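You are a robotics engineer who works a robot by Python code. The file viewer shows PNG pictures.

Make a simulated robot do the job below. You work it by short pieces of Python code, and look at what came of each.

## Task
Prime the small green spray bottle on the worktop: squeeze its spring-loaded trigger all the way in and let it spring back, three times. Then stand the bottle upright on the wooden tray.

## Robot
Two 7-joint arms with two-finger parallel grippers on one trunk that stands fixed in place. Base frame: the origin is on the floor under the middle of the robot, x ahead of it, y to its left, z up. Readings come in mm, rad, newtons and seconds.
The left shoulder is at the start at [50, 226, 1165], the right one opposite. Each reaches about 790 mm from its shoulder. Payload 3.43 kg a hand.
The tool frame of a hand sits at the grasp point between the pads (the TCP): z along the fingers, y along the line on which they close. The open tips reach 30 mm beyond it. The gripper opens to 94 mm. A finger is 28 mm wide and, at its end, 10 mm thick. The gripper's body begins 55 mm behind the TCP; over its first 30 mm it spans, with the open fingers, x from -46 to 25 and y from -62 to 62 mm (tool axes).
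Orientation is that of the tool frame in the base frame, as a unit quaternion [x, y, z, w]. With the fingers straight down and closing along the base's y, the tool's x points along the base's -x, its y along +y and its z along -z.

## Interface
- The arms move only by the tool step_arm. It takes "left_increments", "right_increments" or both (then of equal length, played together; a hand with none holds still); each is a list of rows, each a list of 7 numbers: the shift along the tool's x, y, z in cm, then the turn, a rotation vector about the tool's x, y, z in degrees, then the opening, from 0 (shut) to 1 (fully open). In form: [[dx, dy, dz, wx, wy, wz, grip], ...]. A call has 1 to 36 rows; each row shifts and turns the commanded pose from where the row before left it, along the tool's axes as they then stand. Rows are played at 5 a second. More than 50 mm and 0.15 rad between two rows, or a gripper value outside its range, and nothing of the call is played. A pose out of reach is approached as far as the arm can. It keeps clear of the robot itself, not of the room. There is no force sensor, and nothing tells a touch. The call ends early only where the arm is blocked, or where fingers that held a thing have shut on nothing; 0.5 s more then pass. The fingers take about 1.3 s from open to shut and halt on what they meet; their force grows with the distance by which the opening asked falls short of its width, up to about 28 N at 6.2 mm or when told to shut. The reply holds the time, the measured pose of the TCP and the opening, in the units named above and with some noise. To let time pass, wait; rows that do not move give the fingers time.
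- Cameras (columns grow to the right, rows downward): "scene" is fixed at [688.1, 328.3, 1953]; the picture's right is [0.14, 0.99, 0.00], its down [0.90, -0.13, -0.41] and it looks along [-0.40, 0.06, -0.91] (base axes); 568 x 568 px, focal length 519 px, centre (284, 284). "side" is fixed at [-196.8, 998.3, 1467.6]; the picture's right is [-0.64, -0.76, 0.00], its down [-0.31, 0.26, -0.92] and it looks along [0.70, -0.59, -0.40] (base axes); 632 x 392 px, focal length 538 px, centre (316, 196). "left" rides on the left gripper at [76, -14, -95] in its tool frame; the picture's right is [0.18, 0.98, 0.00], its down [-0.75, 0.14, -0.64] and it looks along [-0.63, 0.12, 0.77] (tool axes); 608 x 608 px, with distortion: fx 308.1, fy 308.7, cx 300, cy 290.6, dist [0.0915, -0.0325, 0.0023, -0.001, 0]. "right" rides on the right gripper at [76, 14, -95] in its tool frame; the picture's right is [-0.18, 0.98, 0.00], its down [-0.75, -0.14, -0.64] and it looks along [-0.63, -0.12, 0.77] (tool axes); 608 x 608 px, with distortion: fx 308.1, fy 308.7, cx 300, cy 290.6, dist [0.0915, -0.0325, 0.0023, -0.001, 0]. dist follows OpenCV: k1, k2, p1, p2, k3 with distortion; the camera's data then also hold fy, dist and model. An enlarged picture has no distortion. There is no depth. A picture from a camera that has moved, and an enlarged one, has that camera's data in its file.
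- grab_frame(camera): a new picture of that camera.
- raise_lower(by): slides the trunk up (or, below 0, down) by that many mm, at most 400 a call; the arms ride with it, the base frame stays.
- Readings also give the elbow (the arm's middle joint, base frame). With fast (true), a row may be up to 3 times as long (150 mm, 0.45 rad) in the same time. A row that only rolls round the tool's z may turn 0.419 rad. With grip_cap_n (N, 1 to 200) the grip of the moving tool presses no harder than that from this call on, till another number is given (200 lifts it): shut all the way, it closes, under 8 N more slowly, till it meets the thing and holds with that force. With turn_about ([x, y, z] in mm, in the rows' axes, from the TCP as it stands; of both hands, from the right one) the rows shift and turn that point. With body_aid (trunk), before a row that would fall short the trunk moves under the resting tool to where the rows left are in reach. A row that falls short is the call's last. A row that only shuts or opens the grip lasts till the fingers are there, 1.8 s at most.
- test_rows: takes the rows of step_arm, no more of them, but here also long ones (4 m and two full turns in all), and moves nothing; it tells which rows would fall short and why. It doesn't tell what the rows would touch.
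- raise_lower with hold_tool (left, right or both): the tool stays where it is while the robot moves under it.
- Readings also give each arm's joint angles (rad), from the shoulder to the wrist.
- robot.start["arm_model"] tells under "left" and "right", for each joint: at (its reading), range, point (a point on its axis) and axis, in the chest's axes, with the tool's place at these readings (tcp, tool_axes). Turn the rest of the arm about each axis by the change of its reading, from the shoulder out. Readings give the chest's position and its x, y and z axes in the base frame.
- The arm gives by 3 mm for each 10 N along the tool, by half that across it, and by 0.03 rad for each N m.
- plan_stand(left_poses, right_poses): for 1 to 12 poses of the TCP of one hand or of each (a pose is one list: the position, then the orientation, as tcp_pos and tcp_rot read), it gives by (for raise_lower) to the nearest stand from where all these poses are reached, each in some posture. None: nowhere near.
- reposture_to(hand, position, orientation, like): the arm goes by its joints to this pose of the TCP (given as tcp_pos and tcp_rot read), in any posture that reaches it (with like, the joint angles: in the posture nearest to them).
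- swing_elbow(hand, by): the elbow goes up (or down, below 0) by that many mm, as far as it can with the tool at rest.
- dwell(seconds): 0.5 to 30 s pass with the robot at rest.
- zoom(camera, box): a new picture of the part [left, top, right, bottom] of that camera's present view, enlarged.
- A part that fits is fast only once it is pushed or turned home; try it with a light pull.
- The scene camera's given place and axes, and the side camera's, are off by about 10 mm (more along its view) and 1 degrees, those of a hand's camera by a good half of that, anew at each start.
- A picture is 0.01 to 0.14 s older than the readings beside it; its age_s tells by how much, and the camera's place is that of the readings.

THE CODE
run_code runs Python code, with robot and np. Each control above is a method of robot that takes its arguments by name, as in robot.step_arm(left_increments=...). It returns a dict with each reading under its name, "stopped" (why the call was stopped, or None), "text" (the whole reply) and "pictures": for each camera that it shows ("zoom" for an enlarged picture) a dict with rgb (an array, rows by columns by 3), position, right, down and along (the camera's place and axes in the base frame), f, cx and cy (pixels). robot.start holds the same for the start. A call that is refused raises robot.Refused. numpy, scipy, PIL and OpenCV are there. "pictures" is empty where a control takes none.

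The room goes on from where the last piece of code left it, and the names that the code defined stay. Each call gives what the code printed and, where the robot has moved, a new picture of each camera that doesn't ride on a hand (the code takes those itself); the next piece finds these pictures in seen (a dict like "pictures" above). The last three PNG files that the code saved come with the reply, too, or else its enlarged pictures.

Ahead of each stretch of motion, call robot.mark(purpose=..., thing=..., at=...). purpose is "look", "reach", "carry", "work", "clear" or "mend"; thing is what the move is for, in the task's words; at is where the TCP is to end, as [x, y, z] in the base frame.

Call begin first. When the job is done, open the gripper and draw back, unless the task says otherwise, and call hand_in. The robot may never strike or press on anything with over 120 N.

Request:
begin()

```text
The code runs in /workdir/runs/start0.
time_s: 0.0
left_tcp_pos: [251.0, 322.8, 1264.7]
left_tcp_rot: [0.0, 1.0, 0.0, 0.0]
left_grip_width: 94.1
left_joint angles: [0.283, 2.208, 0.414, 1.962, -0.675, 1.881, -2.555]
left_elbow: [16.3, 464.5, 1350.2]
right_tcp_pos: [345.4, 32.8, 1249.5]
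right_tcp_rot: [0.0, 1.0, 0.0, 0.0]
right_grip_width: 94.0
right_joint angles: [2.091, 0.098, -1.271, 1.428, -1.07, 1.95, -1.632]
right_elbow: [310.4, -233.3, 1322.7]
trunk travel left (down, up): [-192.0, 74.0]
chest position: [0.6, -0.4, 1164.1]
chest axes: [[1.0, 0.0, 0.0], [0.0, 1.0, 0.0], [0.0, 0.0, 1.0]]
at 0 s; pictures: scene, side
```

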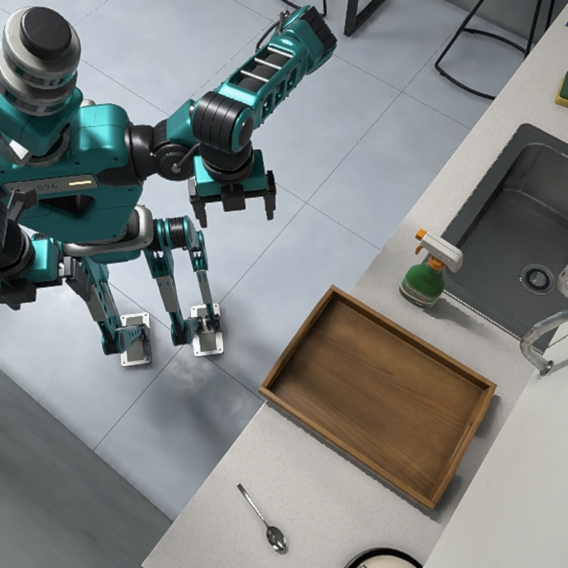

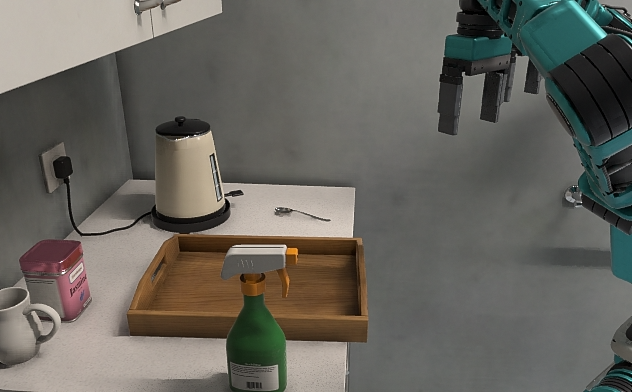

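```python
import json
from PIL import Image
s=robot.start
print({k:(v if k not in('pictures',) else None) for k,v in s.items()})
for c,p in s['pictures'].items():
    print(c,{k:v for k,v in p.items() if k!='rgb'})
z1=robot.zoom(camera='scene',box=[380,210,490,320])
z2=robot.zoom(camera='side',box=[180,230,340,392])
Image.fromarray(z1['pictures']['zoom']['rgb']).save('z1.png')
Image.fromarray(z2['pictures']['zoom']['rgb']).save('z2.png')
for z in (z1,z2): print({k:v for k,v in z['pictures']['zoom'].items() if k!='rgb'}, z['pictures']['zoom']['rgb'].shape)
```

```text
{'stopped': None, 'text': 'time_s: 0.0\nleft_tcp_pos: [251.0, 322.8, 1264.7]\nleft_tcp_rot: [0.0, 1.0, 0.0, 0.0]\nleft_grip_width: 94.1\nleft_joint angles: [0.283, 2.208, 0.414, 1.962, -0.675, 1.881, -2.555]\nleft_elbow: [16.3, 464.5, 1350.2]\nright_tcp_pos: [345.4, 32.8, 1249.5]\nright_tcp_rot: [0.0, 1.0, 0.0, 0.0]\nright_grip_width: 94.0\nright_joint angles: [2.091, 0.098, -1.271, 1.428, -1.07, 1.95, -1.632]\nright_elbow: [310.4, -233.3, 1322.7]\ntrunk travel left (down, up): [-192.0, 74.0]\nchest position: [0.6, -0.4, 1164.1]\nchest axes: [[1.0, 0.0, 0.0], [0.0, 1.0, 0.0], [0.0, 0.0, 1.0]]', 'time_s': 0.0, 'left_tcp_pos': [251.0, 322.8, 1264.7], 'left_tcp_rot': [0.0, 1.0, 0.0, 0.0], 'left_grip_width': 94.1, 'left_joint angles': [0.283, 2.208, 0.414, 1.962, -0.675, 1.881, -2.555], 'left_elbow': [16.3, 464.5, 1350.2], 'right_tcp_pos': [345.4, 32.8, 1249.5], 'right_tcp_rot': [0.0, 1.0, 0.0, 0.0], 'right_grip_width': 94.0, 'right_joint angles': [2.091, 0.098, -1.271, 1.428, -1.07, 1.95, -1.632], 'right_elbow': [310.4, -233.3, 1322.7], 'trunk travel left (down, up)': [-192.0, 74.0], 'chest position': [0.6, -0.4, 1164.1], 'chest axes': [[1.0, 0.0, 0.0], [0.0, 1.0, 0.0], [0.0, 0.0, 1.0]], 'pictures': None, 'arm_model':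 {'left': {'at': [0.28257, 2.20784, 0.41294, 1.96088, -0.67527, 1.88112, -2.55586], 'range': [[-1.15192, 2.96706], [-0.40143, 2.56563], [-2.56563, 2.56563], [0.03491, 2.51327], [-2.86234, 2.86234], [-2.00713, 2.00713], [-3.00197, 3.00197]], 'point': [[50.0, 161.2, 0.0], [50.0, 225.6, 0.0], [34.9, 298.9, 52.1], [15.4, 465.1, 184.8], [93.0, 428.6, 228.4], [251.6, 323.3, 289.5], [251.6, 323.3, 234.5]], 'axis': [[0.0, -1.0, 0.0], [0.9604, 0.0, 0.2788], [0.1658, -0.8039, -0.5712], [0.5907, 0.5448, -0.5952], [-0.7934, 0.5265, -0.3055], [0.553, 0.8332, 0.0], [-0.0001, 0.0001, 1.0]], 'slides': [False, False, False, False, False, False, False], 'tcp': [251.6, 323.3, 99.5], 'tool_axes': [[-1.0, 0.0002, -0.0001], [0.0002, 1.0, -0.0001], [0.0001, -0.0001, -1.0]]}, 'right': {'at': [2.09073, 0.09756, -1.26973, 1.42785, -1.06971, 1.95041, -1.63171], 'range': [[-1.15192, 2.96706], [-0.40143, 2.56563], [-2.56563, 2.56563], [0.03491, 2.51327], [-2.86234, 2.86234], [-2.00713, 2.00713], [-3.00197, 3.00197]], 'point': [[50.0, -161.2, 0.0], [50.0, -225.6, 0.0], [128.7, -234.5, 45.1], [311.1, -236.2, 156.3], [333.7, -153.6, 200.1], [345.2, 31.7, 274.2], [345.2, 31.7, 219.2]], 'axis': [[0.0, -1.0, 0.0], [0.4968, 0.0, -0.8679], [0.8638, -0.0973, 0.4944], [-0.4995, -0.2951, 0.8145], [0.0572, 0.9269, 0.3709], [-0.9981, 0.0615, 0.0001], [-0.0001, 0.0004, -1.0]], 'slides': [False, False, False, False, False, False, False], 'tcp': [345.2, 31.8, 84.2], 'tool_axes': [[-1.0, 0.0006, 0.0001], [0.0006, 1.0, 0.0004], [-0.0001, 0.0004, -1.0]]}}}
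scene {'position': array([ 688.1,  328.3, 1953. ]), 'right': array([0.1392, 0.9903, 0.    ]), 'down': array([ 0.9045, -0.1271, -0.407 ]), 'along': array([-0.403 ,  0.0566, -0.9134]), 'f': 518.8, 'cx': 284.0, 'cy': 284.0, 'age_s': 0.098}
right {'position': array([ 269.2,   45.1, 1343.3]), 'right': array([1.848e-01, 9.828e-01, 5.000e-04]), 'down': array([ 0.7545, -0.1423,  0.6407]), 'along': array([ 0.6297, -0.1181, -0.7678]), 'f': 308.1, 'cx': 300.0, 'cy': 290.6, 'fy': 308.7, 'dist': array([ 0.0915, -0.0325,  0.0023, -0.001 ,  0.    ]), 'model': 'radial', 'age_s': 0.082}
left {'position': array([ 175.6,  309.9, 1359.4]), 'right': array([-0.185 ,  0.9827, -0.0015]), 'down': array([0.7527, 0.1427, 0.6427]), 'along': array([ 0.6318,  0.1178, -0.7661]), 'f': 308.1, 'cx': 300.0, 'cy': 290.6, 'fy': 308.7, 'dist': array([ 0.0915, -0.0325,  0.0023, -0.001 ,  0.    ]), 'model': 'radial', 'age_s': 0.095}
side {'position': array([-196.8,  998.3, 1467.6]), 'right': array([-0.6446, -0.7645,  0.    ]), 'down': array([-0.3074,  0.2592, -0.9156]), 'along': array([ 0.7   , -0.5902, -0.4021]), 'f': 538.5, 'cx': 316.0, 'cy': 196.0, 'age_s': 0.081}
{'position': array([ 688.1,  328.3, 1953. ]), 'right': array([0.1392, 0.9903, 0.    ]), 'down': array([ 0.9045, -0.1271, -0.407 ]), 'along': array([-0.403 ,  0.0566, -0.9134]), 'f': 2678.9, 'cx': -495.7, 'cy': 382.1, 'age_s': 0.098} (568, 568, 3)
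{'position': array([-196.8,  998.3, 1467.6]), 'right': array([-0.6446, -0.7645,  0.    ]), 'down': array([-0.3074,  0.2592, -0.9156]), 'along': array([ 0.7   , -0.5902, -0.4021]), 'f': 1303.1, 'cx': 451.5, 'cy': -82.3, 'age_s': 0.081} (392, 632, 3)
at 0 s; pictures: z1.png, z2.png
```

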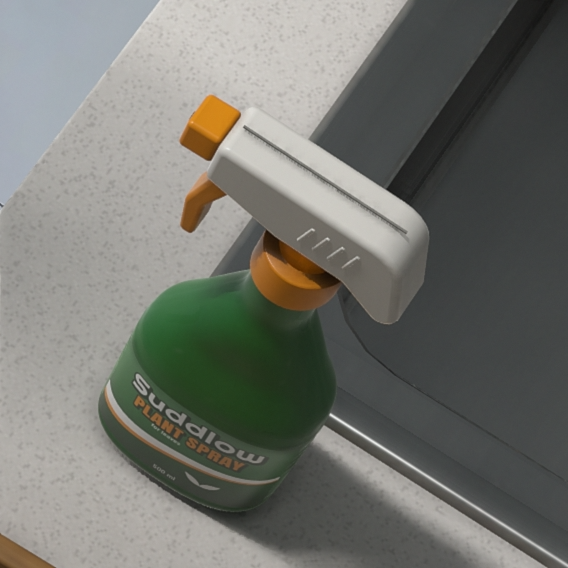

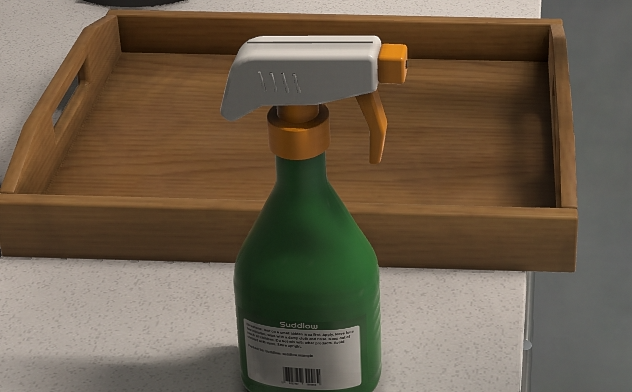

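```python
def save(p,name,scale=1):
    im=Image.fromarray(p['rgb'])
    if scale!=1: im=im.resize((int(im.width*scale),int(im.height*scale)),Image.LANCZOS)
    im.save(name)
Z={}
Z['sc1']=z1['pictures']['zoom'];Z['si1']=z2['pictures']['zoom']
Z['si2']=robot.zoom(camera='side',box=[210,238,315,303])['pictures']['zoom']
save(Z['si2'],'z3.png',2)
save(s['pictures']['left'],'l.png');save(s['pictures']['right'],'r.png')
```

```text
at 0 s; pictures: z3.png, l.png, r.png
```

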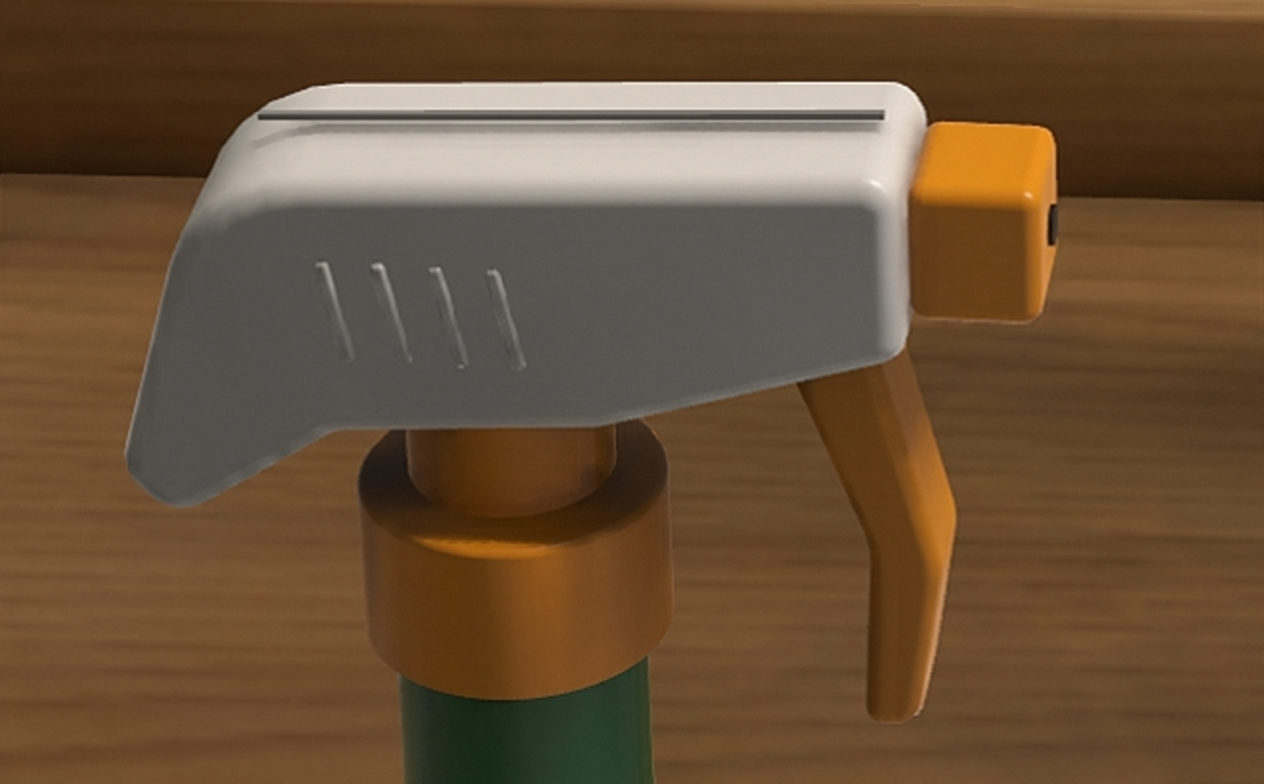

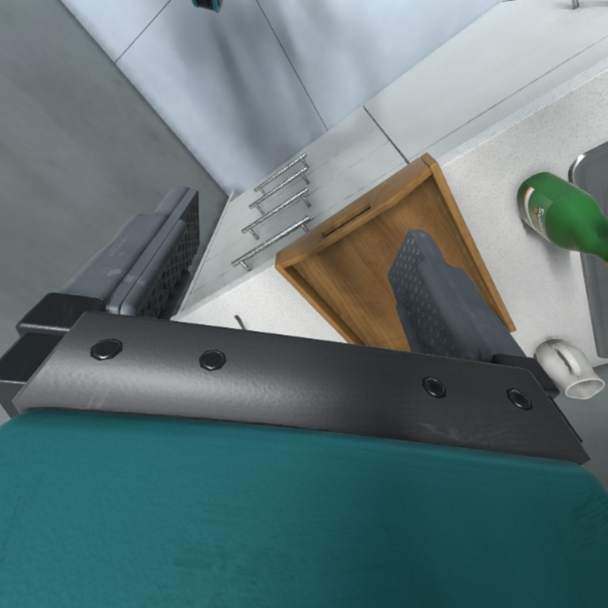

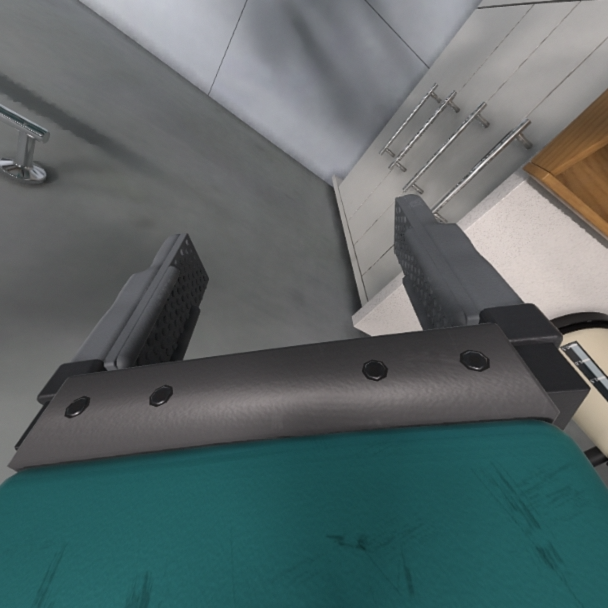

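```python
import cv2
def ray(p,u,v):
    if 'dist' in p and p.get('dist') is not None:
        K=np.array([[p['f'],0,p['cx']],[0,p.get('fy',p['f']),p['cy']],[0,0,1]])
        x,y=cv2.undistortPoints(np.array([[[u,v]]],float),K,np.array(p['dist'])).ravel()
    else:
        x=(u-p['cx'])/p['f'];y=(v-p['cy'])/p.get('fy',p['f'])
    d=x*np.array(p['right'])+y*np.array(p['down'])+np.array(p['along'])
    return np.array(p['position'],float),d/np.linalg.norm(d)
def tri(*obs):
    A=np.zeros((3,3));b=np.zeros(3);rs=[ray(*o) for o in obs]
    for o,d in rs:
        M=np.eye(3)-np.outer(d,d);A+=M;b+=M@o
    X=np.linalg.solve(A,b)
    return X.round(1),[round(float(np.linalg.norm(np.cross(X-o,d))),1) for o,d in rs]
def onz(p,u,v,z):
    o,d=ray(p,u,v);return (o+d*(z-o[2])/d[2]).round(1)
def proj(p,X):
    d=np.array(X,float)-p['position'];c=np.array([d@p['right'],d@p['down'],d@p['along']])
    if p.get('dist') is not None:
        K=np.array([[p['f'],0,p['cx']],[0,p.get('fy',p['f']),p['cy']],[0,0,1]])
        return cv2.projectPoints(c.reshape(1,3),np.zeros(3),np.zeros(3),K,np.array(p['dist']))[0].ravel()
    return np.array([p['cx']+p['f']*c[0]/c[2],p['cy']+p.get('fy',p['f'])*c[1]/c[2]])
sc=s['pictures']['scene'];si=s['pictures']['side'];L0=s['pictures']['left'];R0=s['pictures']['right']
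print('line front',tri((Z['sc1'],245,127),(Z['si2'],442,57.5)))
print('line rear',tri((Z['sc1'],407,235),(Z['si2'],129.5,58.5)))
print('trig tip',tri((Z['sc1'],188,230),(Z['si2'],446.5,359)))
print('tray nr',tri((sc,333,286),(si,367,318)),tri((sc,333,286),(si,367,318),(L0,436,160)))
print('tray nl',tri((sc,496,386),(si,128,312)),tri((sc,496,386),(si,128,312),(L0,515,329)))
print('tray fl',tri((sc,433,508),(si,176,235)))
print('tray fr',tri((sc,260,390),(si,361,238)),tri((sc,260,390),(si,361,238),(L0,276,265),(R0,524,167)))
Z['sc_g']=robot.zoom(camera='scene',box=[175,135,295,255])['pictures']['zoom']
Z['si_g']=robot.zoom(camera='side',box=[400,20,590,140])['pictures']['zoom']
Z['l1']=robot.zoom(camera='left',box=[478,140,608,270])['pictures']['zoom']
save(Z['sc_g'],'a.png');save(Z['si_g'],'b.png',1.5);save(Z['l1'],'c.png')
```

```text
line front (array([ 272.7,  649.4, 1141.8]), [4.3, 4.3])
line rear (array([ 319.1,  695.5, 1138. ]), [4.4, 4.4])
trig tip (array([ 274.3,  647.9, 1066.6]), [5.4, 5.4])
tray nr (array([272.9, 493.6, 962.3]), [4.5, 4.5]) (array([271. , 494.6, 962.2]), [4.4, 5.2, 2.7])
tray nl (array([522.6, 768.8, 962.2]), [5.6, 5.6]) (array([521.4, 769.4, 961.7]), [5.5, 5.9, 1.8])
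tray fl (array([715. , 592.4, 960.4]), [3.7, 3.7])
tray fr (array([467.2, 316.2, 960.9]), [4.0, 4.0]) (array([465.7, 312.1, 946.6]), [4.4, 13.6, 13.1, 21.5])
at 0 s; pictures: a.png, b.png, c.png
```

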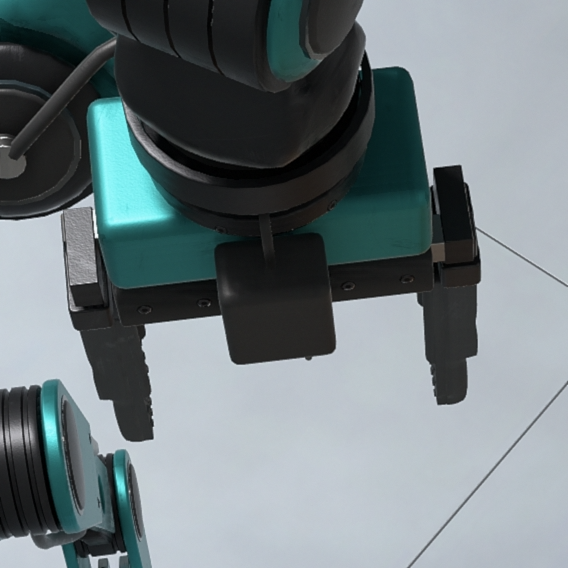

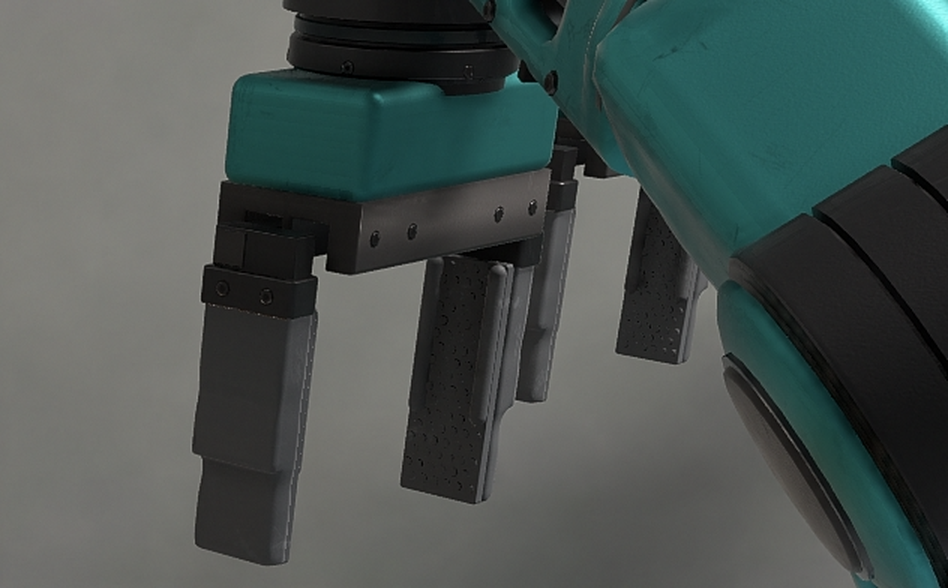

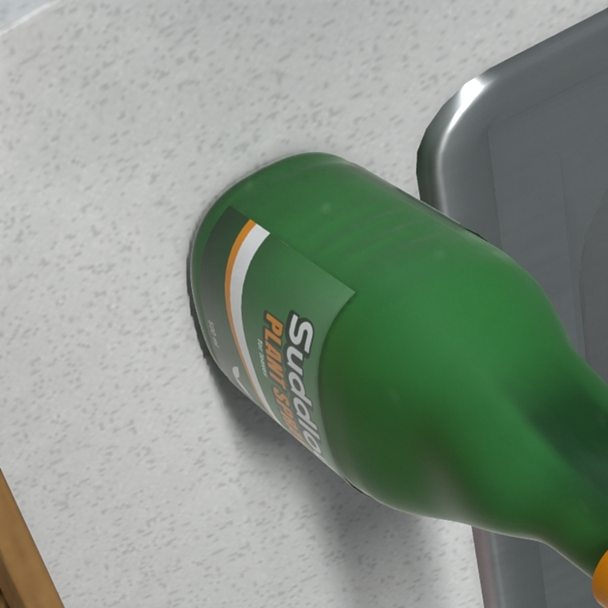

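```python
def zm(cam,box): return robot.zoom(camera=cam,box=[int(b) for b in box])['pictures']['zoom']
Z['sc_t']=zm('scene',[250,270,510,530]);save(Z['sc_t'],'a.png',2)
Z['si_t']=zm('side',[115,190,385,358]);save(Z['si_t'],'b.png',2)
Z['l_t']=zm('left',[260,110,540,390]);save(Z['l_t'],'c.png',2)
```

```text
at 0 s; pictures: a.png, b.png, c.png
```

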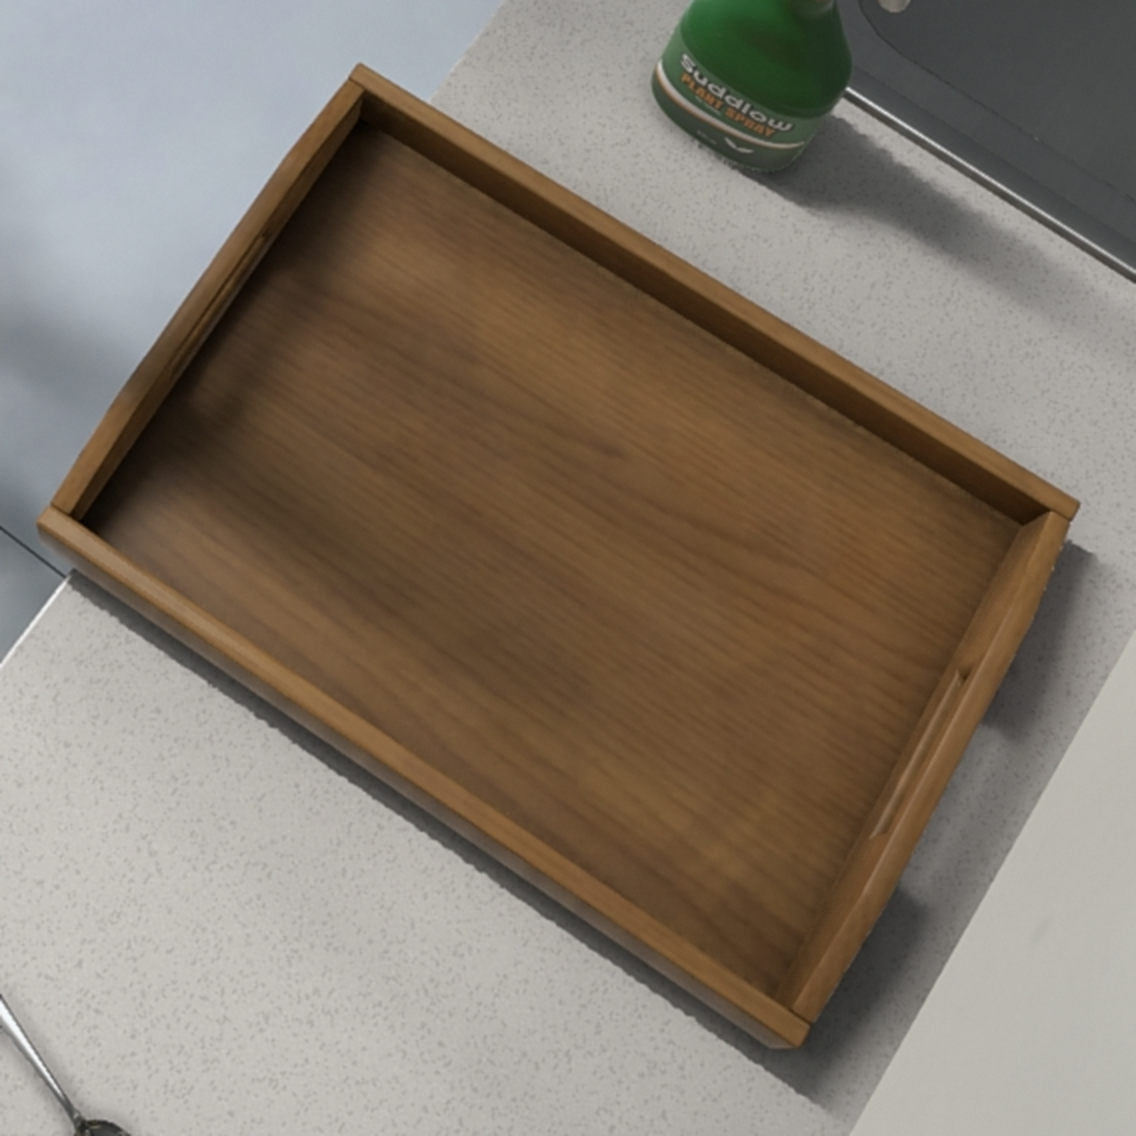

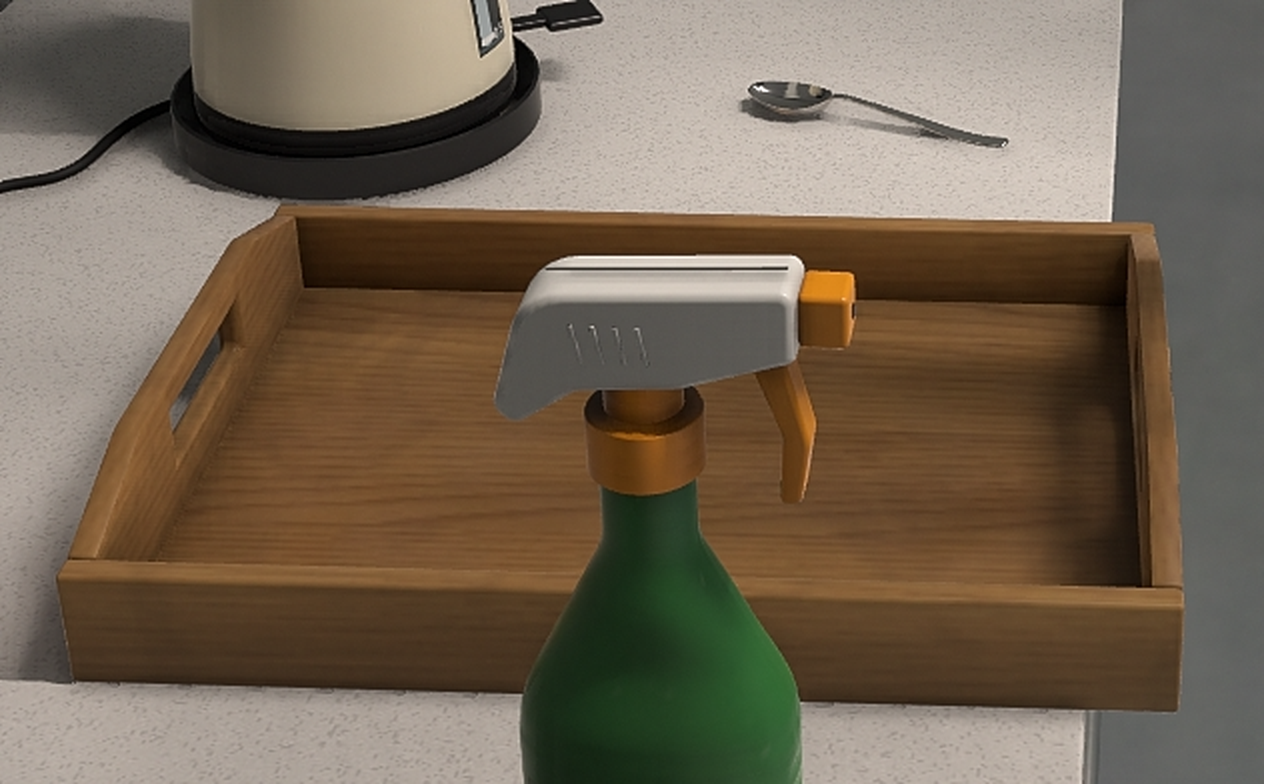

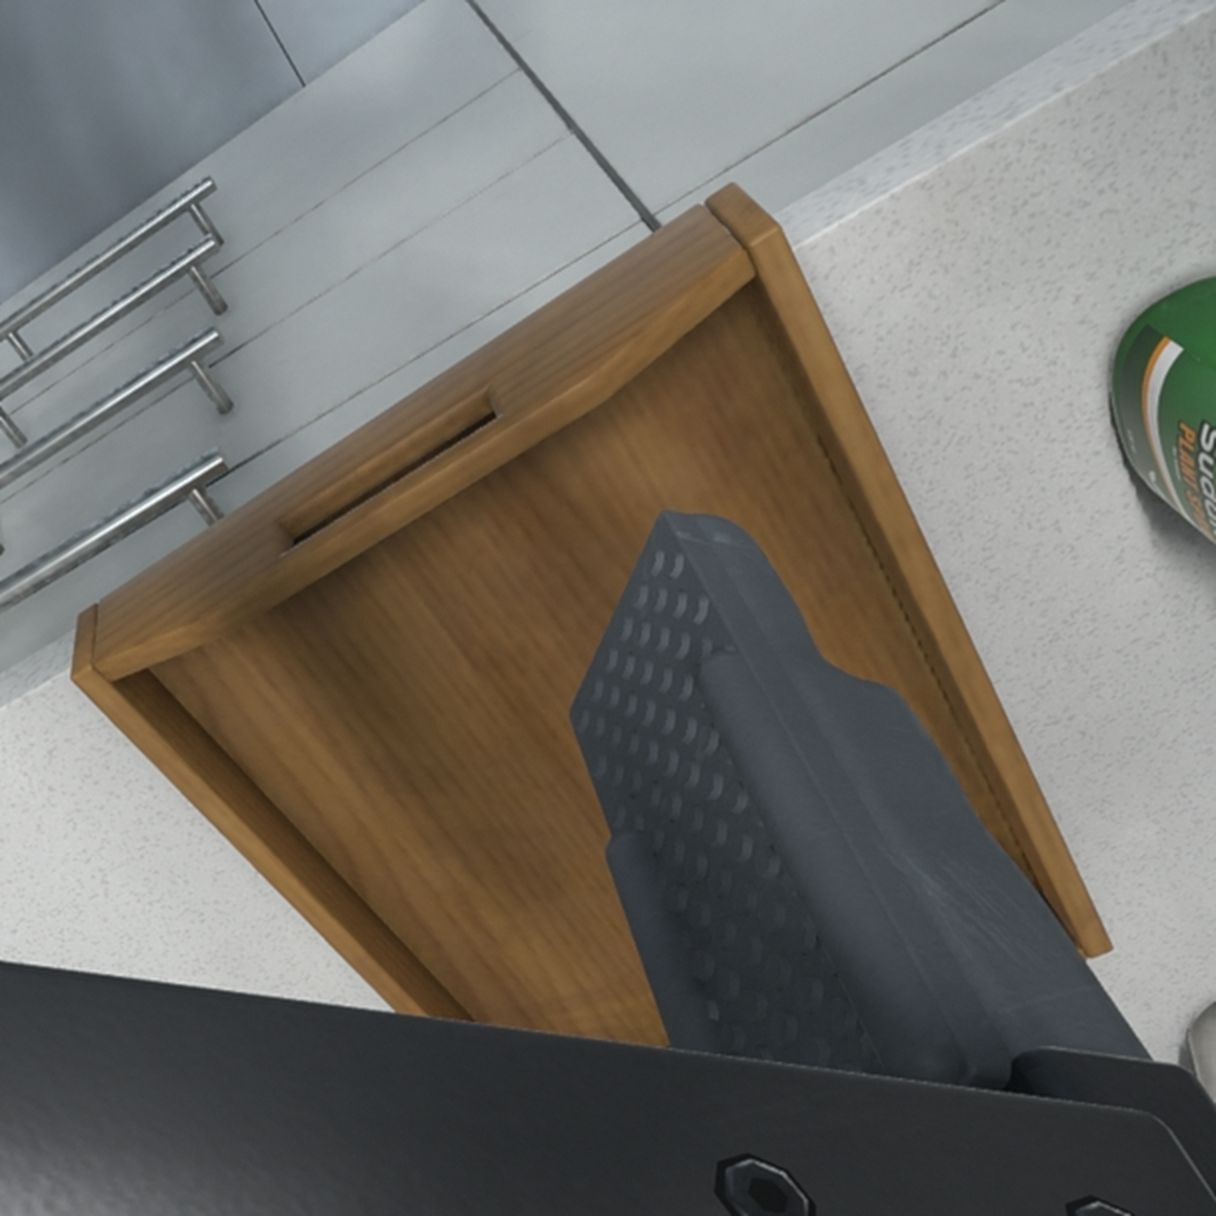

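```python
from scipy.optimize import least_squares
from scipy.spatial.transform import Rotation as Rot
np.set_printoptions(suppress=True,precision=3,linewidth=150)
def corr(p,c):
    R=np.array([p['right'],p['down'],p['along']]).T
    R2=R@Rot.from_rotvec(c[3:]).as_matrix()
    q={k:v for k,v in p.items()}
    q['position']=np.array(p['position'])+R@c[:3];q['right'],q['down'],q['along']=R2.T
    return q
def T(r,h='left'): return np.array(r[h+'_tcp_pos']),Rot.from_quat(r[h+'_tcp_rot']).as_matrix()
def tp(r,x,h='left'):
    p,R=T(r,h);return p+R@np.array(x,float)
OBS=[] # (cam,pic,u,v,point name or known xyz,sigma mm)
def ob(cam,p,u,v,X,sg=0.7,k=1): OBS.append((cam,p,u/k,v/k,X,sg))
for n,a,b,c in [('nr',(360,63),(1183,603),(780,227)),('nl',(1080,505),(57,577),(1112,948)),('fl',(800,1047),(279,205),None),('fr',(37,523),(1153,224),(71,679)),
  ('nri',(365,89),(1152,587),(756,272)),('fri',(73,517),(1129,236),(113,681)),('fli',(792,1011),(297,217),None),('nli',(1050,512),(97,559),None)]:
    ob('scene',Z['sc_t'],*a,n,1,2);ob('side',Z['si_t'],*b,n,1,2)
    if c: ob('left',Z['l_t'],*c,n,1,2)
ob('scene',Z['sc1'],245,127,'lf',.4);ob('side',Z['si2'],884,115,'lf',.4,2)
ob('scene',Z['sc1'],407,235,'lr',.4);ob('side',Z['si2'],259,117,'lr',.4,2)
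ob('scene',Z['sc1'],188,230,'tt',2);ob('side',Z['si2'],893,718,'tt',2,2)
ob('scene',sc,141,565,'cc',2);ob('side',si,355,187,'cc',2);ob('right',R0,352,317,'cc',2)
ob('right',R0,524,167,'fr',2)
ob('scene',sc,239,485,'sp',2);ob('side',Z['si_t'],1006,143,'sp',2,2)
ob('scene',Z['sc_g'],153,439,tp(s,[-13,-47,30]),1.2);ob('scene',Z['sc_g'],438,404,tp(s,[-13,47,30]),1.2)
ob('side',Z['si_g'],401,486,tp(s,[-13,-47,30]),1.2,1.5);ob('side',Z['si_g'],478,503,tp(s,[13,-47,30]),1.2,1.5)
ob('side',Z['si_g'],289,562,tp(s,[13,47,30]),1.2,1.5)
ob('side',Z['si_g'],616,353,tp(s,[-13,-47,30],'right'),1.2,1.5);ob('side',Z['si_g'],680,364,tp(s,[13,-47,30],'right'),1.2,1.5)
ob('left',Z['l_t'],664,511,tp(s,[13,47,30]),1.2,2);ob('left',Z['l_t'],569,714,tp(s,[-13,47,30]),1.2,2)
ob('left',L0,198,190,tp(s,[13,-47,30]),1.2)
ob('right',R0,395,197,tp(s,[13,47,30],'right'),1.2);ob('right',R0,188,234,tp(s,[13,-47,30],'right'),1.2);ob('right',R0,209,278,tp(s,[-13,-47,30],'right'),1.2)
CAMS=['scene','side','left','right']
def bundle(verbose=True):
    names=sorted({o[4] for o in OBS if isinstance(o[4],str)})
    X0=[tri(*[(o[1],o[2],o[3]) for o in OBS if isinstance(o[4],str) and o[4]==n])[0] for n in names]
    def res(x):
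        C={c:x[6*i:6*i+6] for i,c in enumerate(CAMS)};P=dict(zip(names,x[24:].reshape(-1,3)));r=[]
        for cam,p,u,v,X,sg in OBS:
            o,d=ray(corr(p,C[cam]),u,v);XX=P[X] if isinstance(X,str) else X
            r+=list(np.cross(XX-o,d)/sg)
        for c in CAMS:
            k=1 if c in('scene','side') else .55
            r+=list(C[c]/(k*np.array([7,7,12,.012,.012,.012])))
        zs=np.array([P[n][2] for n in('nr','nl','fl','fr','nri','nli','fli','fri')]);r+=list((zs-zs.mean())/1.0)
        r.append((P['lf'][2]-P['lr'][2])/0.5)
        return np.array(r)
    so=least_squares(res,np.r_[np.zeros(24),np.ravel(X0)],x_scale='jac',loss='soft_l1')
    C={c:so.x[6*i:6*i+6] for i,c in enumerate(CAMS)};P=dict(zip(names,so.x[24:].reshape(-1,3)))
    if verbose:
        for c in CAMS: print(c,C[c][:3],np.degrees(C[c][3:]))
        for n in names: print(n,P[n].round(1))
        rr=res(so.x)[:3*len(OBS)].reshape(-1,3)
        print([(o[0],o[4] if isinstance(o[4],str) else 'k',round(float(np.linalg.norm(r)*o[5]),1)) for o,r in zip(OBS,rr)])
    return C,P
C,P=bundle()
```

```text
scene [ 1.955 -3.052 11.068] [-0.48   0.453 -0.066]
side [1.768 4.113 5.796] [-0.001 -0.123 -0.17 ]
left [-2.029  4.197  0.047] [ 0.438 -0.02  -0.114]
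right [ 0.39   0.878 -5.442] [-1.27   1.664  1.486]
cc [733.9  81.3 916.7]
fl [718.7 596.9 958. ]
fli [704.9 596.4 957.9]
fr [467.8 320.2 957.7]
fri [466.7 335.8 957.7]
lf [ 274.7  652.4 1137.3]
lr [ 321.1  698.1 1134.2]
nl [523.5 774.5 957.7]
nli [524.6 760.3 957.7]
nr [272.2 498.5 958.5]
nri [285.7 498.5 957.8]
sp [628.3 262.2 916.4]
tt [ 276.7  651.  1062.8]
[('scene', 'nr', 0.2), ('side', 'nr', 0.5), ('left', 'nr', 0.3), ('scene', 'nl', 0.2), ('side', 'nl', 0.2), ('left', 'nl', 0.1), ('scene', 'fl', 0.4), ('side', 'fl', 0.5), ('scene', 'fr', 0.3), ('side', 'fr', 0.1), ('left', 'fr', 0.6), ('scene', 'nri', 0.4), ('side', 'nri', 0.4), ('left', 'nri', 0.4), ('scene', 'fri', 0.5), ('side', 'fri', 0.2), ('left', 'fri', 0.3), ('scene', 'fli', 0.4), ('side', 'fli', 0.4), ('scene', 'nli', 0.1), ('side', 'nli', 0.2), ('scene', 'lf', 0.2), ('side', 'lf', 0.3), ('scene', 'lr', 0.2), ('side', 'lr', 0.3), ('scene', 'tt', 0.6), ('side', 'tt', 0.6), ('scene', 'cc', 1.7), ('side', 'cc', 0.6), ('right', 'cc', 1.5), ('right', 'fr', 10.2), ('scene', 'sp', 0.6), ('side', 'sp', 0.6), ('scene', 'k', 0.8), ('scene', 'k', 0.3), ('side', 'k', 0.9), ('side', 'k', 0.8), ('side', 'k', 0.3), ('side', 'k', 0.7), ('side', 'k', 1.4), ('left', 'k', 0.5), ('left', 'k', 0.2), ('left', 'k', 0.8), ('right', 'k', 1.4), ('right', 'k', 0.3), ('right', 'k', 0.5)]
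at 0 s; pictures: none, as the robot has not moved
```

```python
OBS[:]=[o for o in OBS if not(o[0]=='right' and isinstance(o[4],str) and o[4]=='fr')]
C,P=bundle()
cs=lambda p:corr(p,C['scene']);cd=lambda p:corr(p,C['side']);cl=lambda p:corr(p,C['left'])
a=onz(cs(Z['sc1']),245,127,1136);b=onz(cs(Z['sc1']),407,235,1136);print(a,b,np.degrees(np.arctan2(*(b-a)[1::-1])))
a=onz(cd(Z['si2']),442,57.5,1136);b=onz(cd(Z['si2']),129.5,58.5,1136);print(a,b,np.degrees(np.arctan2(*(b-a)[1::-1])))
Z['sc2']=zm('scene',[400,215,480,295]);save(Z['sc2'],'a.png',2)
Z['si3']=zm('side',[200,320,316,392]);save(Z['si3'],'b.png',2)
```

```text
scene [ 2.023 -3.933  9.777] [-0.546  0.45  -0.008]
side [0.819 3.403 5.62 ] [-0.027 -0.08  -0.115]
left [-1.957  3.994  0.131] [ 0.363 -0.048 -0.077]
right [ 3.007 -0.621 -3.563] [-1.561  0.811  0.157]
cc [735.3  77.8 914. ]
fl [719.8 596.7 958.1]
fli [705.9 596.2 958. ]
fr [468.2 320.3 957.9]
fri [467.1 335.6 957.7]
lf [ 275.3  652.6 1137.7]
lr [ 321.7  698.2 1134.6]
nl [524.5 774.6 957.8]
nli [525.6 760.4 957.8]
nr [272.7 498.6 958.5]
nri [286.2 498.6 957.9]
sp [629.  261.7 916.1]
tt [ 277.3  651.2 1063.1]
[('scene', 'nr', 0.2), ('side', 'nr', 0.4), ('left', 'nr', 0.3), ('scene', 'nl', 0.2), ('side', 'nl', 0.2), ('left', 'nl', 0.1), ('scene', 'fl', 0.3), ('side', 'fl', 0.4), ('scene', 'fr', 0.4), ('side', 'fr', 0.3), ('left', 'fr', 0.4), ('scene', 'nri', 0.4), ('side', 'nri', 0.4), ('left', 'nri', 0.5), ('scene', 'fri', 0.5), ('side', 'fri', 0.2), ('left', 'fri', 0.3), ('scene', 'fli', 0.5), ('side', 'fli', 0.5), ('scene', 'nli', 0.1), ('side', 'nli', 0.1), ('scene', 'lf', 0.2), ('side', 'lf', 0.3), ('scene', 'lr', 0.2), ('side', 'lr', 0.3), ('scene', 'tt', 0.6), ('side', 'tt', 0.6), ('scene', 'cc', 0.4), ('side', 'cc', 2.3), ('right', 'cc', 2.2), ('scene',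 'sp', 0.6), ('side', 'sp', 0.6), ('scene', 'k', 0.8), ('scene', 'k', 0.4), ('side', 'k', 1.0), ('side', 'k', 0.8), ('side', 'k', 0.6), ('side', 'k', 0.7), ('side', 'k', 1.6), ('left', 'k', 0.4), ('left', 'k', 0.3), ('left', 'k', 0.8), ('right', 'k', 0.4), ('right', 'k', 0.3), ('right', 'k', 0.7)]
[ 274.4  653.5 1136. ] [ 322.5  697.4 1136. ] 42.38613796932341
[ 278.2  650.4 1136. ] [ 319.   699.9 1136. ] 50.50320556848863
at 0 s; pictures: a.png, b.png
```

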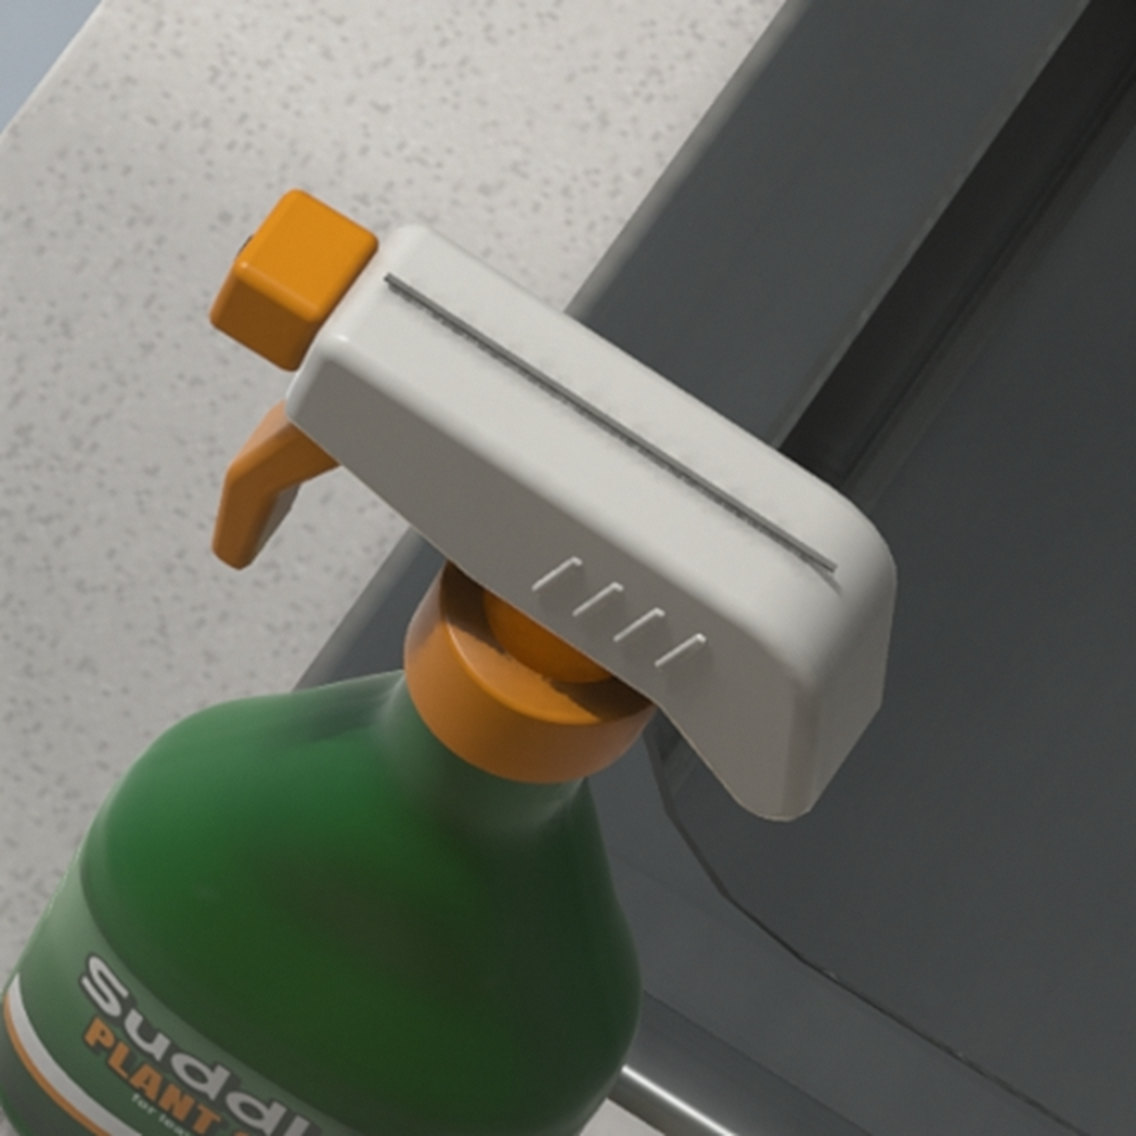

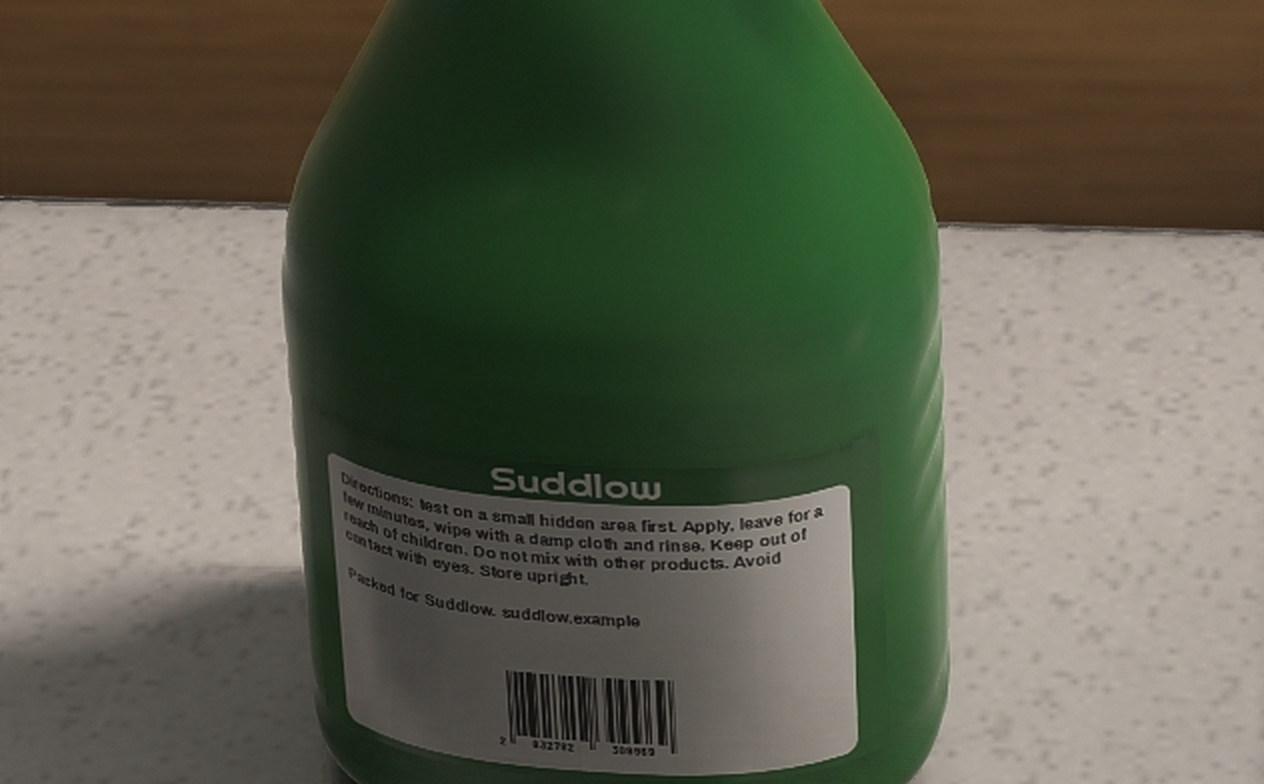

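```python
lf=tri((cs(Z['sc2']),387/2,278/2),(cd(Z['si2']),442,57.5));lr=tri((cs(Z['sc2']),834/2,568/2),(cd(Z['si2']),129.5,58.5));print(lf,lr)
lf=lf[0];lr=lr[0]
yaw=np.arctan2(*(lr-lf)[1::-1]);print(np.degrees(yaw))
U=np.array([np.cos(yaw),np.sin(yaw),0]);V=np.array([-U[1],U[0],0]);UP=np.array([0,0,1.])
def onplane(p,u,v,P0,n):
    o,d=ray(p,u,v);return o+d*((P0-o)@n)/(d@n)
mid=(lf+lr)/2
A=(onplane(cd(Z['si2']),359/2,490/2,mid,V)+onplane(cd(Z['si2']),668/2,470/2,mid,V))/2;print('collar top centre',A)
B0=np.array([A[0],A[1],0])
def prof(p,u,v,off=0,k=2):
    X=onplane(p,u/k,v/k,B0+V*off,V)-B0;return round(X@U,1),round(X[2],1)
q=cd(Z['si2'])
for n,u,v,off in [('collar top L',359,490,0),('collar top R',668,470,0),('collar bot front',520,700,16.5),('collar top front',515,553,16.5),('tail bottom',185,506,11),('tail rear',125,460,11),('shroud bottom rear',330,430,12),('shroud bottom mid',600,424,12),('shroud front bot',900,358,12),('knee',957,520,-3),('knee near',935,560,5),('tip front',918,715,4),('tip rear',868,715,4),('trig top front',880,365,6),('trig top rear',800,383,6),('knee rear',870,555,5),('nozzle',1057,222,0)]:
    print(n,prof(q,u,v,off))
q=cd(Z['si_t'])
for u,v in [(603,490),(604,535),(580,585),(550,635),(528,680),(521,720),(697,490),(699,530),(728,580),(765,632),(793,675),(800,715)]: print('body',prof(q,u,v))
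q=cd(Z['si3'])
for u,v in [(283,280),(940,270),(300,500),(945,480),(314,700),(949,680)]: print('body',prof(q,u,v))
q=cs(Z['sc2'])
for n,u,v,off in [('tail bottom',775,820,-11),('collar bot',500,770,-16.5),('tip',228,562,-4),('knee',230,470,-4)]: print('scene',n,prof(q,u,v,off))
# tray heights
tn=P['nl']-P['nr'];tn[2]=0;tn/=np.linalg.norm(tn);tv=np.array([-tn[1],tn[0],0])
q=cd(Z['si_t'])
print('tray bottom',onplane(q,1179/2,711/2,P['nr'],tv),onplane(q,73/2,680/2,P['nr'],tv))
print('tray floor',onplane(q,303/2,288/2,P['fli'],tv),onplane(q,1127/2,305/2,P['fri'],tv))
TC=np.mean([P[n] for n in('nr','nl','fl','fr')],0);print('tray centre',TC,(P['nr']-B0)@tv)
```

```text
(array([ 275.3,  652.4, 1137.9]), [0.1, 0.1]) (array([ 321. ,  698.4, 1134.6]), [0.2, 0.2])
45.18744462956254
collar top centre [ 303.915  681.203 1092.121]
collar top L (np.float64(16.6), np.float64(1090.0))
collar top R (np.float64(-16.6), np.float64(1094.3))
collar bot front (np.float64(-3.2), np.float64(1075.9))
collar top front (np.float64(-3.5), np.float64(1093.9))
tail bottom (np.float64(32.4), np.float64(1094.1))
tail rear (np.float64(38.3), np.float64(1099.4))
shroud bottom rear (np.float64(16.2), np.float64(1104.9))
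shroud bottom mid (np.float64(-12.1), np.float64(1107.1))
shroud front bot (np.float64(-43.3), np.float64(1116.6))
knee (np.float64(-46.7), np.float64(1087.8))
knee near (np.float64(-45.4), np.float64(1088.0))
tip front (np.float64(-43.0), np.float64(1067.9))
tip rear (np.float64(-37.7), np.float64(1067.6))
trig top front (np.float64(-40.3), np.float64(1111.9))
trig top rear (np.float64(-31.9), np.float64(1109.4))
knee rear (np.float64(-38.5), np.float64(1088.2))
nozzle (np.float64(-58.1), np.float64(1126.3))
body (np.float64(12.8), np.float64(1065.5))
body (np.float64(13.3), np.float64(1050.5))
body (np.float64(21.1), np.float64(1033.1))
body (np.float64(30.8), np.float64(1015.3))
body (np.float64(38.2), np.float64(999.0))
body (np.float64(41.3), np.float64(984.4))
body (np.float64(-13.5), np.float64(1067.0))
body (np.float64(-13.6), np.float64(1053.8))
body (np.float64(-21.2), np.float64(1037.5))
body (np.float64(-31.2), np.float64(1020.3))
body (np.float64(-38.8), np.float64(1005.9))
body (np.float64(-40.5), np.float64(991.9))
body (np.float64(41.8), np.float64(982.0))
body (np.float64(-40.9), np.float64(989.3))
body (np.float64(41.9), np.float64(947.2))
body (np.float64(-40.8), np.float64(956.6))
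body (np.float64(42.3), np.float64(914.4))
body (np.float64(-40.6), np.float64(924.3))
scene tail bottom (np.float64(35.9), np.float64(1094.7))
scene collar bot (np.float64(3.9), np.float64(1078.3))
scene tip (np.float64(-41.0), np.float64(1065.1))
scene knee (np.float64(-46.4), np.float64(1085.5))
tray bottom [272.336 498.114 915.137] [524.952 775.034 915.28 ]
tray floor [706.238 596.545 923.436] [466.854 335.313 924.355]
tray centre [496.307 547.526 958.098] -100.06141819976742
at 0 s; pictures: none, as the robot has not moved
```

```python
from scipy.spatial.transform import Slerp
def ori(az,pitch):
    az=np.radians(az);p=np.radians(pitch)
    z=np.array([np.cos(az)*np.cos(p),np.sin(az)*np.cos(p),-np.sin(p)])
    x=np.array([np.cos(az)*np.sin(p),np.sin(az)*np.sin(p),np.cos(p)])
    return np.array([x,np.cross(z,x),z]).T
def rows_from(p,R,poses):
    out=[]
    for p2,R2,g in poses:
        out.append([*(R.T@(p2-p)/10),*np.degrees(Rot.from_matrix(R.T@R2).as_rotvec()),float(np.clip(g/94,0,1))]);p,R=p2,R2
    return [[float(v) for v in r] for r in out]
def slerp(R1,R2,t): return R1@Rot.from_rotvec(t*Rot.from_matrix(R1.T@R2).as_rotvec()).as_matrix()
AZ=np.degrees(yaw)+90
def bp(u,v,z): return B0+U*u+V*v+UP*z
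p0,Rs=T(s)
for pitch in (0,10,15,20,30):
    R1=ori(AZ,pitch);pg=bp(-14,-10,1070);pre=pg-R1[:,2]*70
    poses=[(p0+(pre-p0)*t,slerp(Rs,R1,t),80) for t in np.linspace(0,1,16)[1:]]+[(pre+(pg-pre)*t,R1,80) for t in (.33,.66,1)]
    r=robot.test_rows(left_increments=rows_from(p0,Rs,poses));print(pitch,r['text'])
print(R1[:,1],U)
print(r.keys())
```

```text
0 left hand would fall short: row 5, 6, 7, 8, 9, 10, 11, 12, 13, 14, 15 (row 5: joint 6, 7 at its end (1 is at the shoulder); short by 13.0 mm and 0.052 rad; another posture of the arm reaches the last pose; with body_aid the robot looks for a place from which the rows are in reach)
10 left hand would fall short: row 5, 6, 7, 8, 9, 10, 11, 12, 13, 14, 15 (row 5: joint 6, 7 at its end (1 is at the shoulder); short by 12.0 mm and 0.052 rad; another posture of the arm reaches the last pose; with body_aid the robot looks for a place from which the rows are in reach)
15 left hand would fall short: row 5, 6, 7, 8, 9, 10, 11, 12, 13, 14, 15 (row 5: joint 6, 7 at its end (1 is at the shoulder); short by 12.0 mm and 0.052 rad; another posture of the arm reaches the last pose; with body_aid the robot looks for a place from which the rows are in reach)
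20 left hand would fall short: row 5, 6, 7, 8, 9, 10, 11, 12, 13, 14, 15 (row 5: joint 6, 7 at its end (1 is at the shoulder); short by 12.0 mm and 0.052 rad; another posture of the arm reaches the last pose; with body_aid the robot looks for a place from which the rows are in reach)
30 left hand would fall short: row 5, 6, 7, 8, 9, 10, 11, 12, 13, 14, 15 (row 5: joint 6, 7 at its end (1 is at the shoulder); short by 12.0 mm and 0.052 rad; another posture of the arm reaches the last pose; with body_aid the robot looks for a place from which the rows are in reach)
[0.705 0.709 0.   ] [0.705 0.709 0.   ]
dict_keys(['stopped', 'text', 'left hand would fall short', 'pictures'])
at 0 s; pictures: scene, side
```

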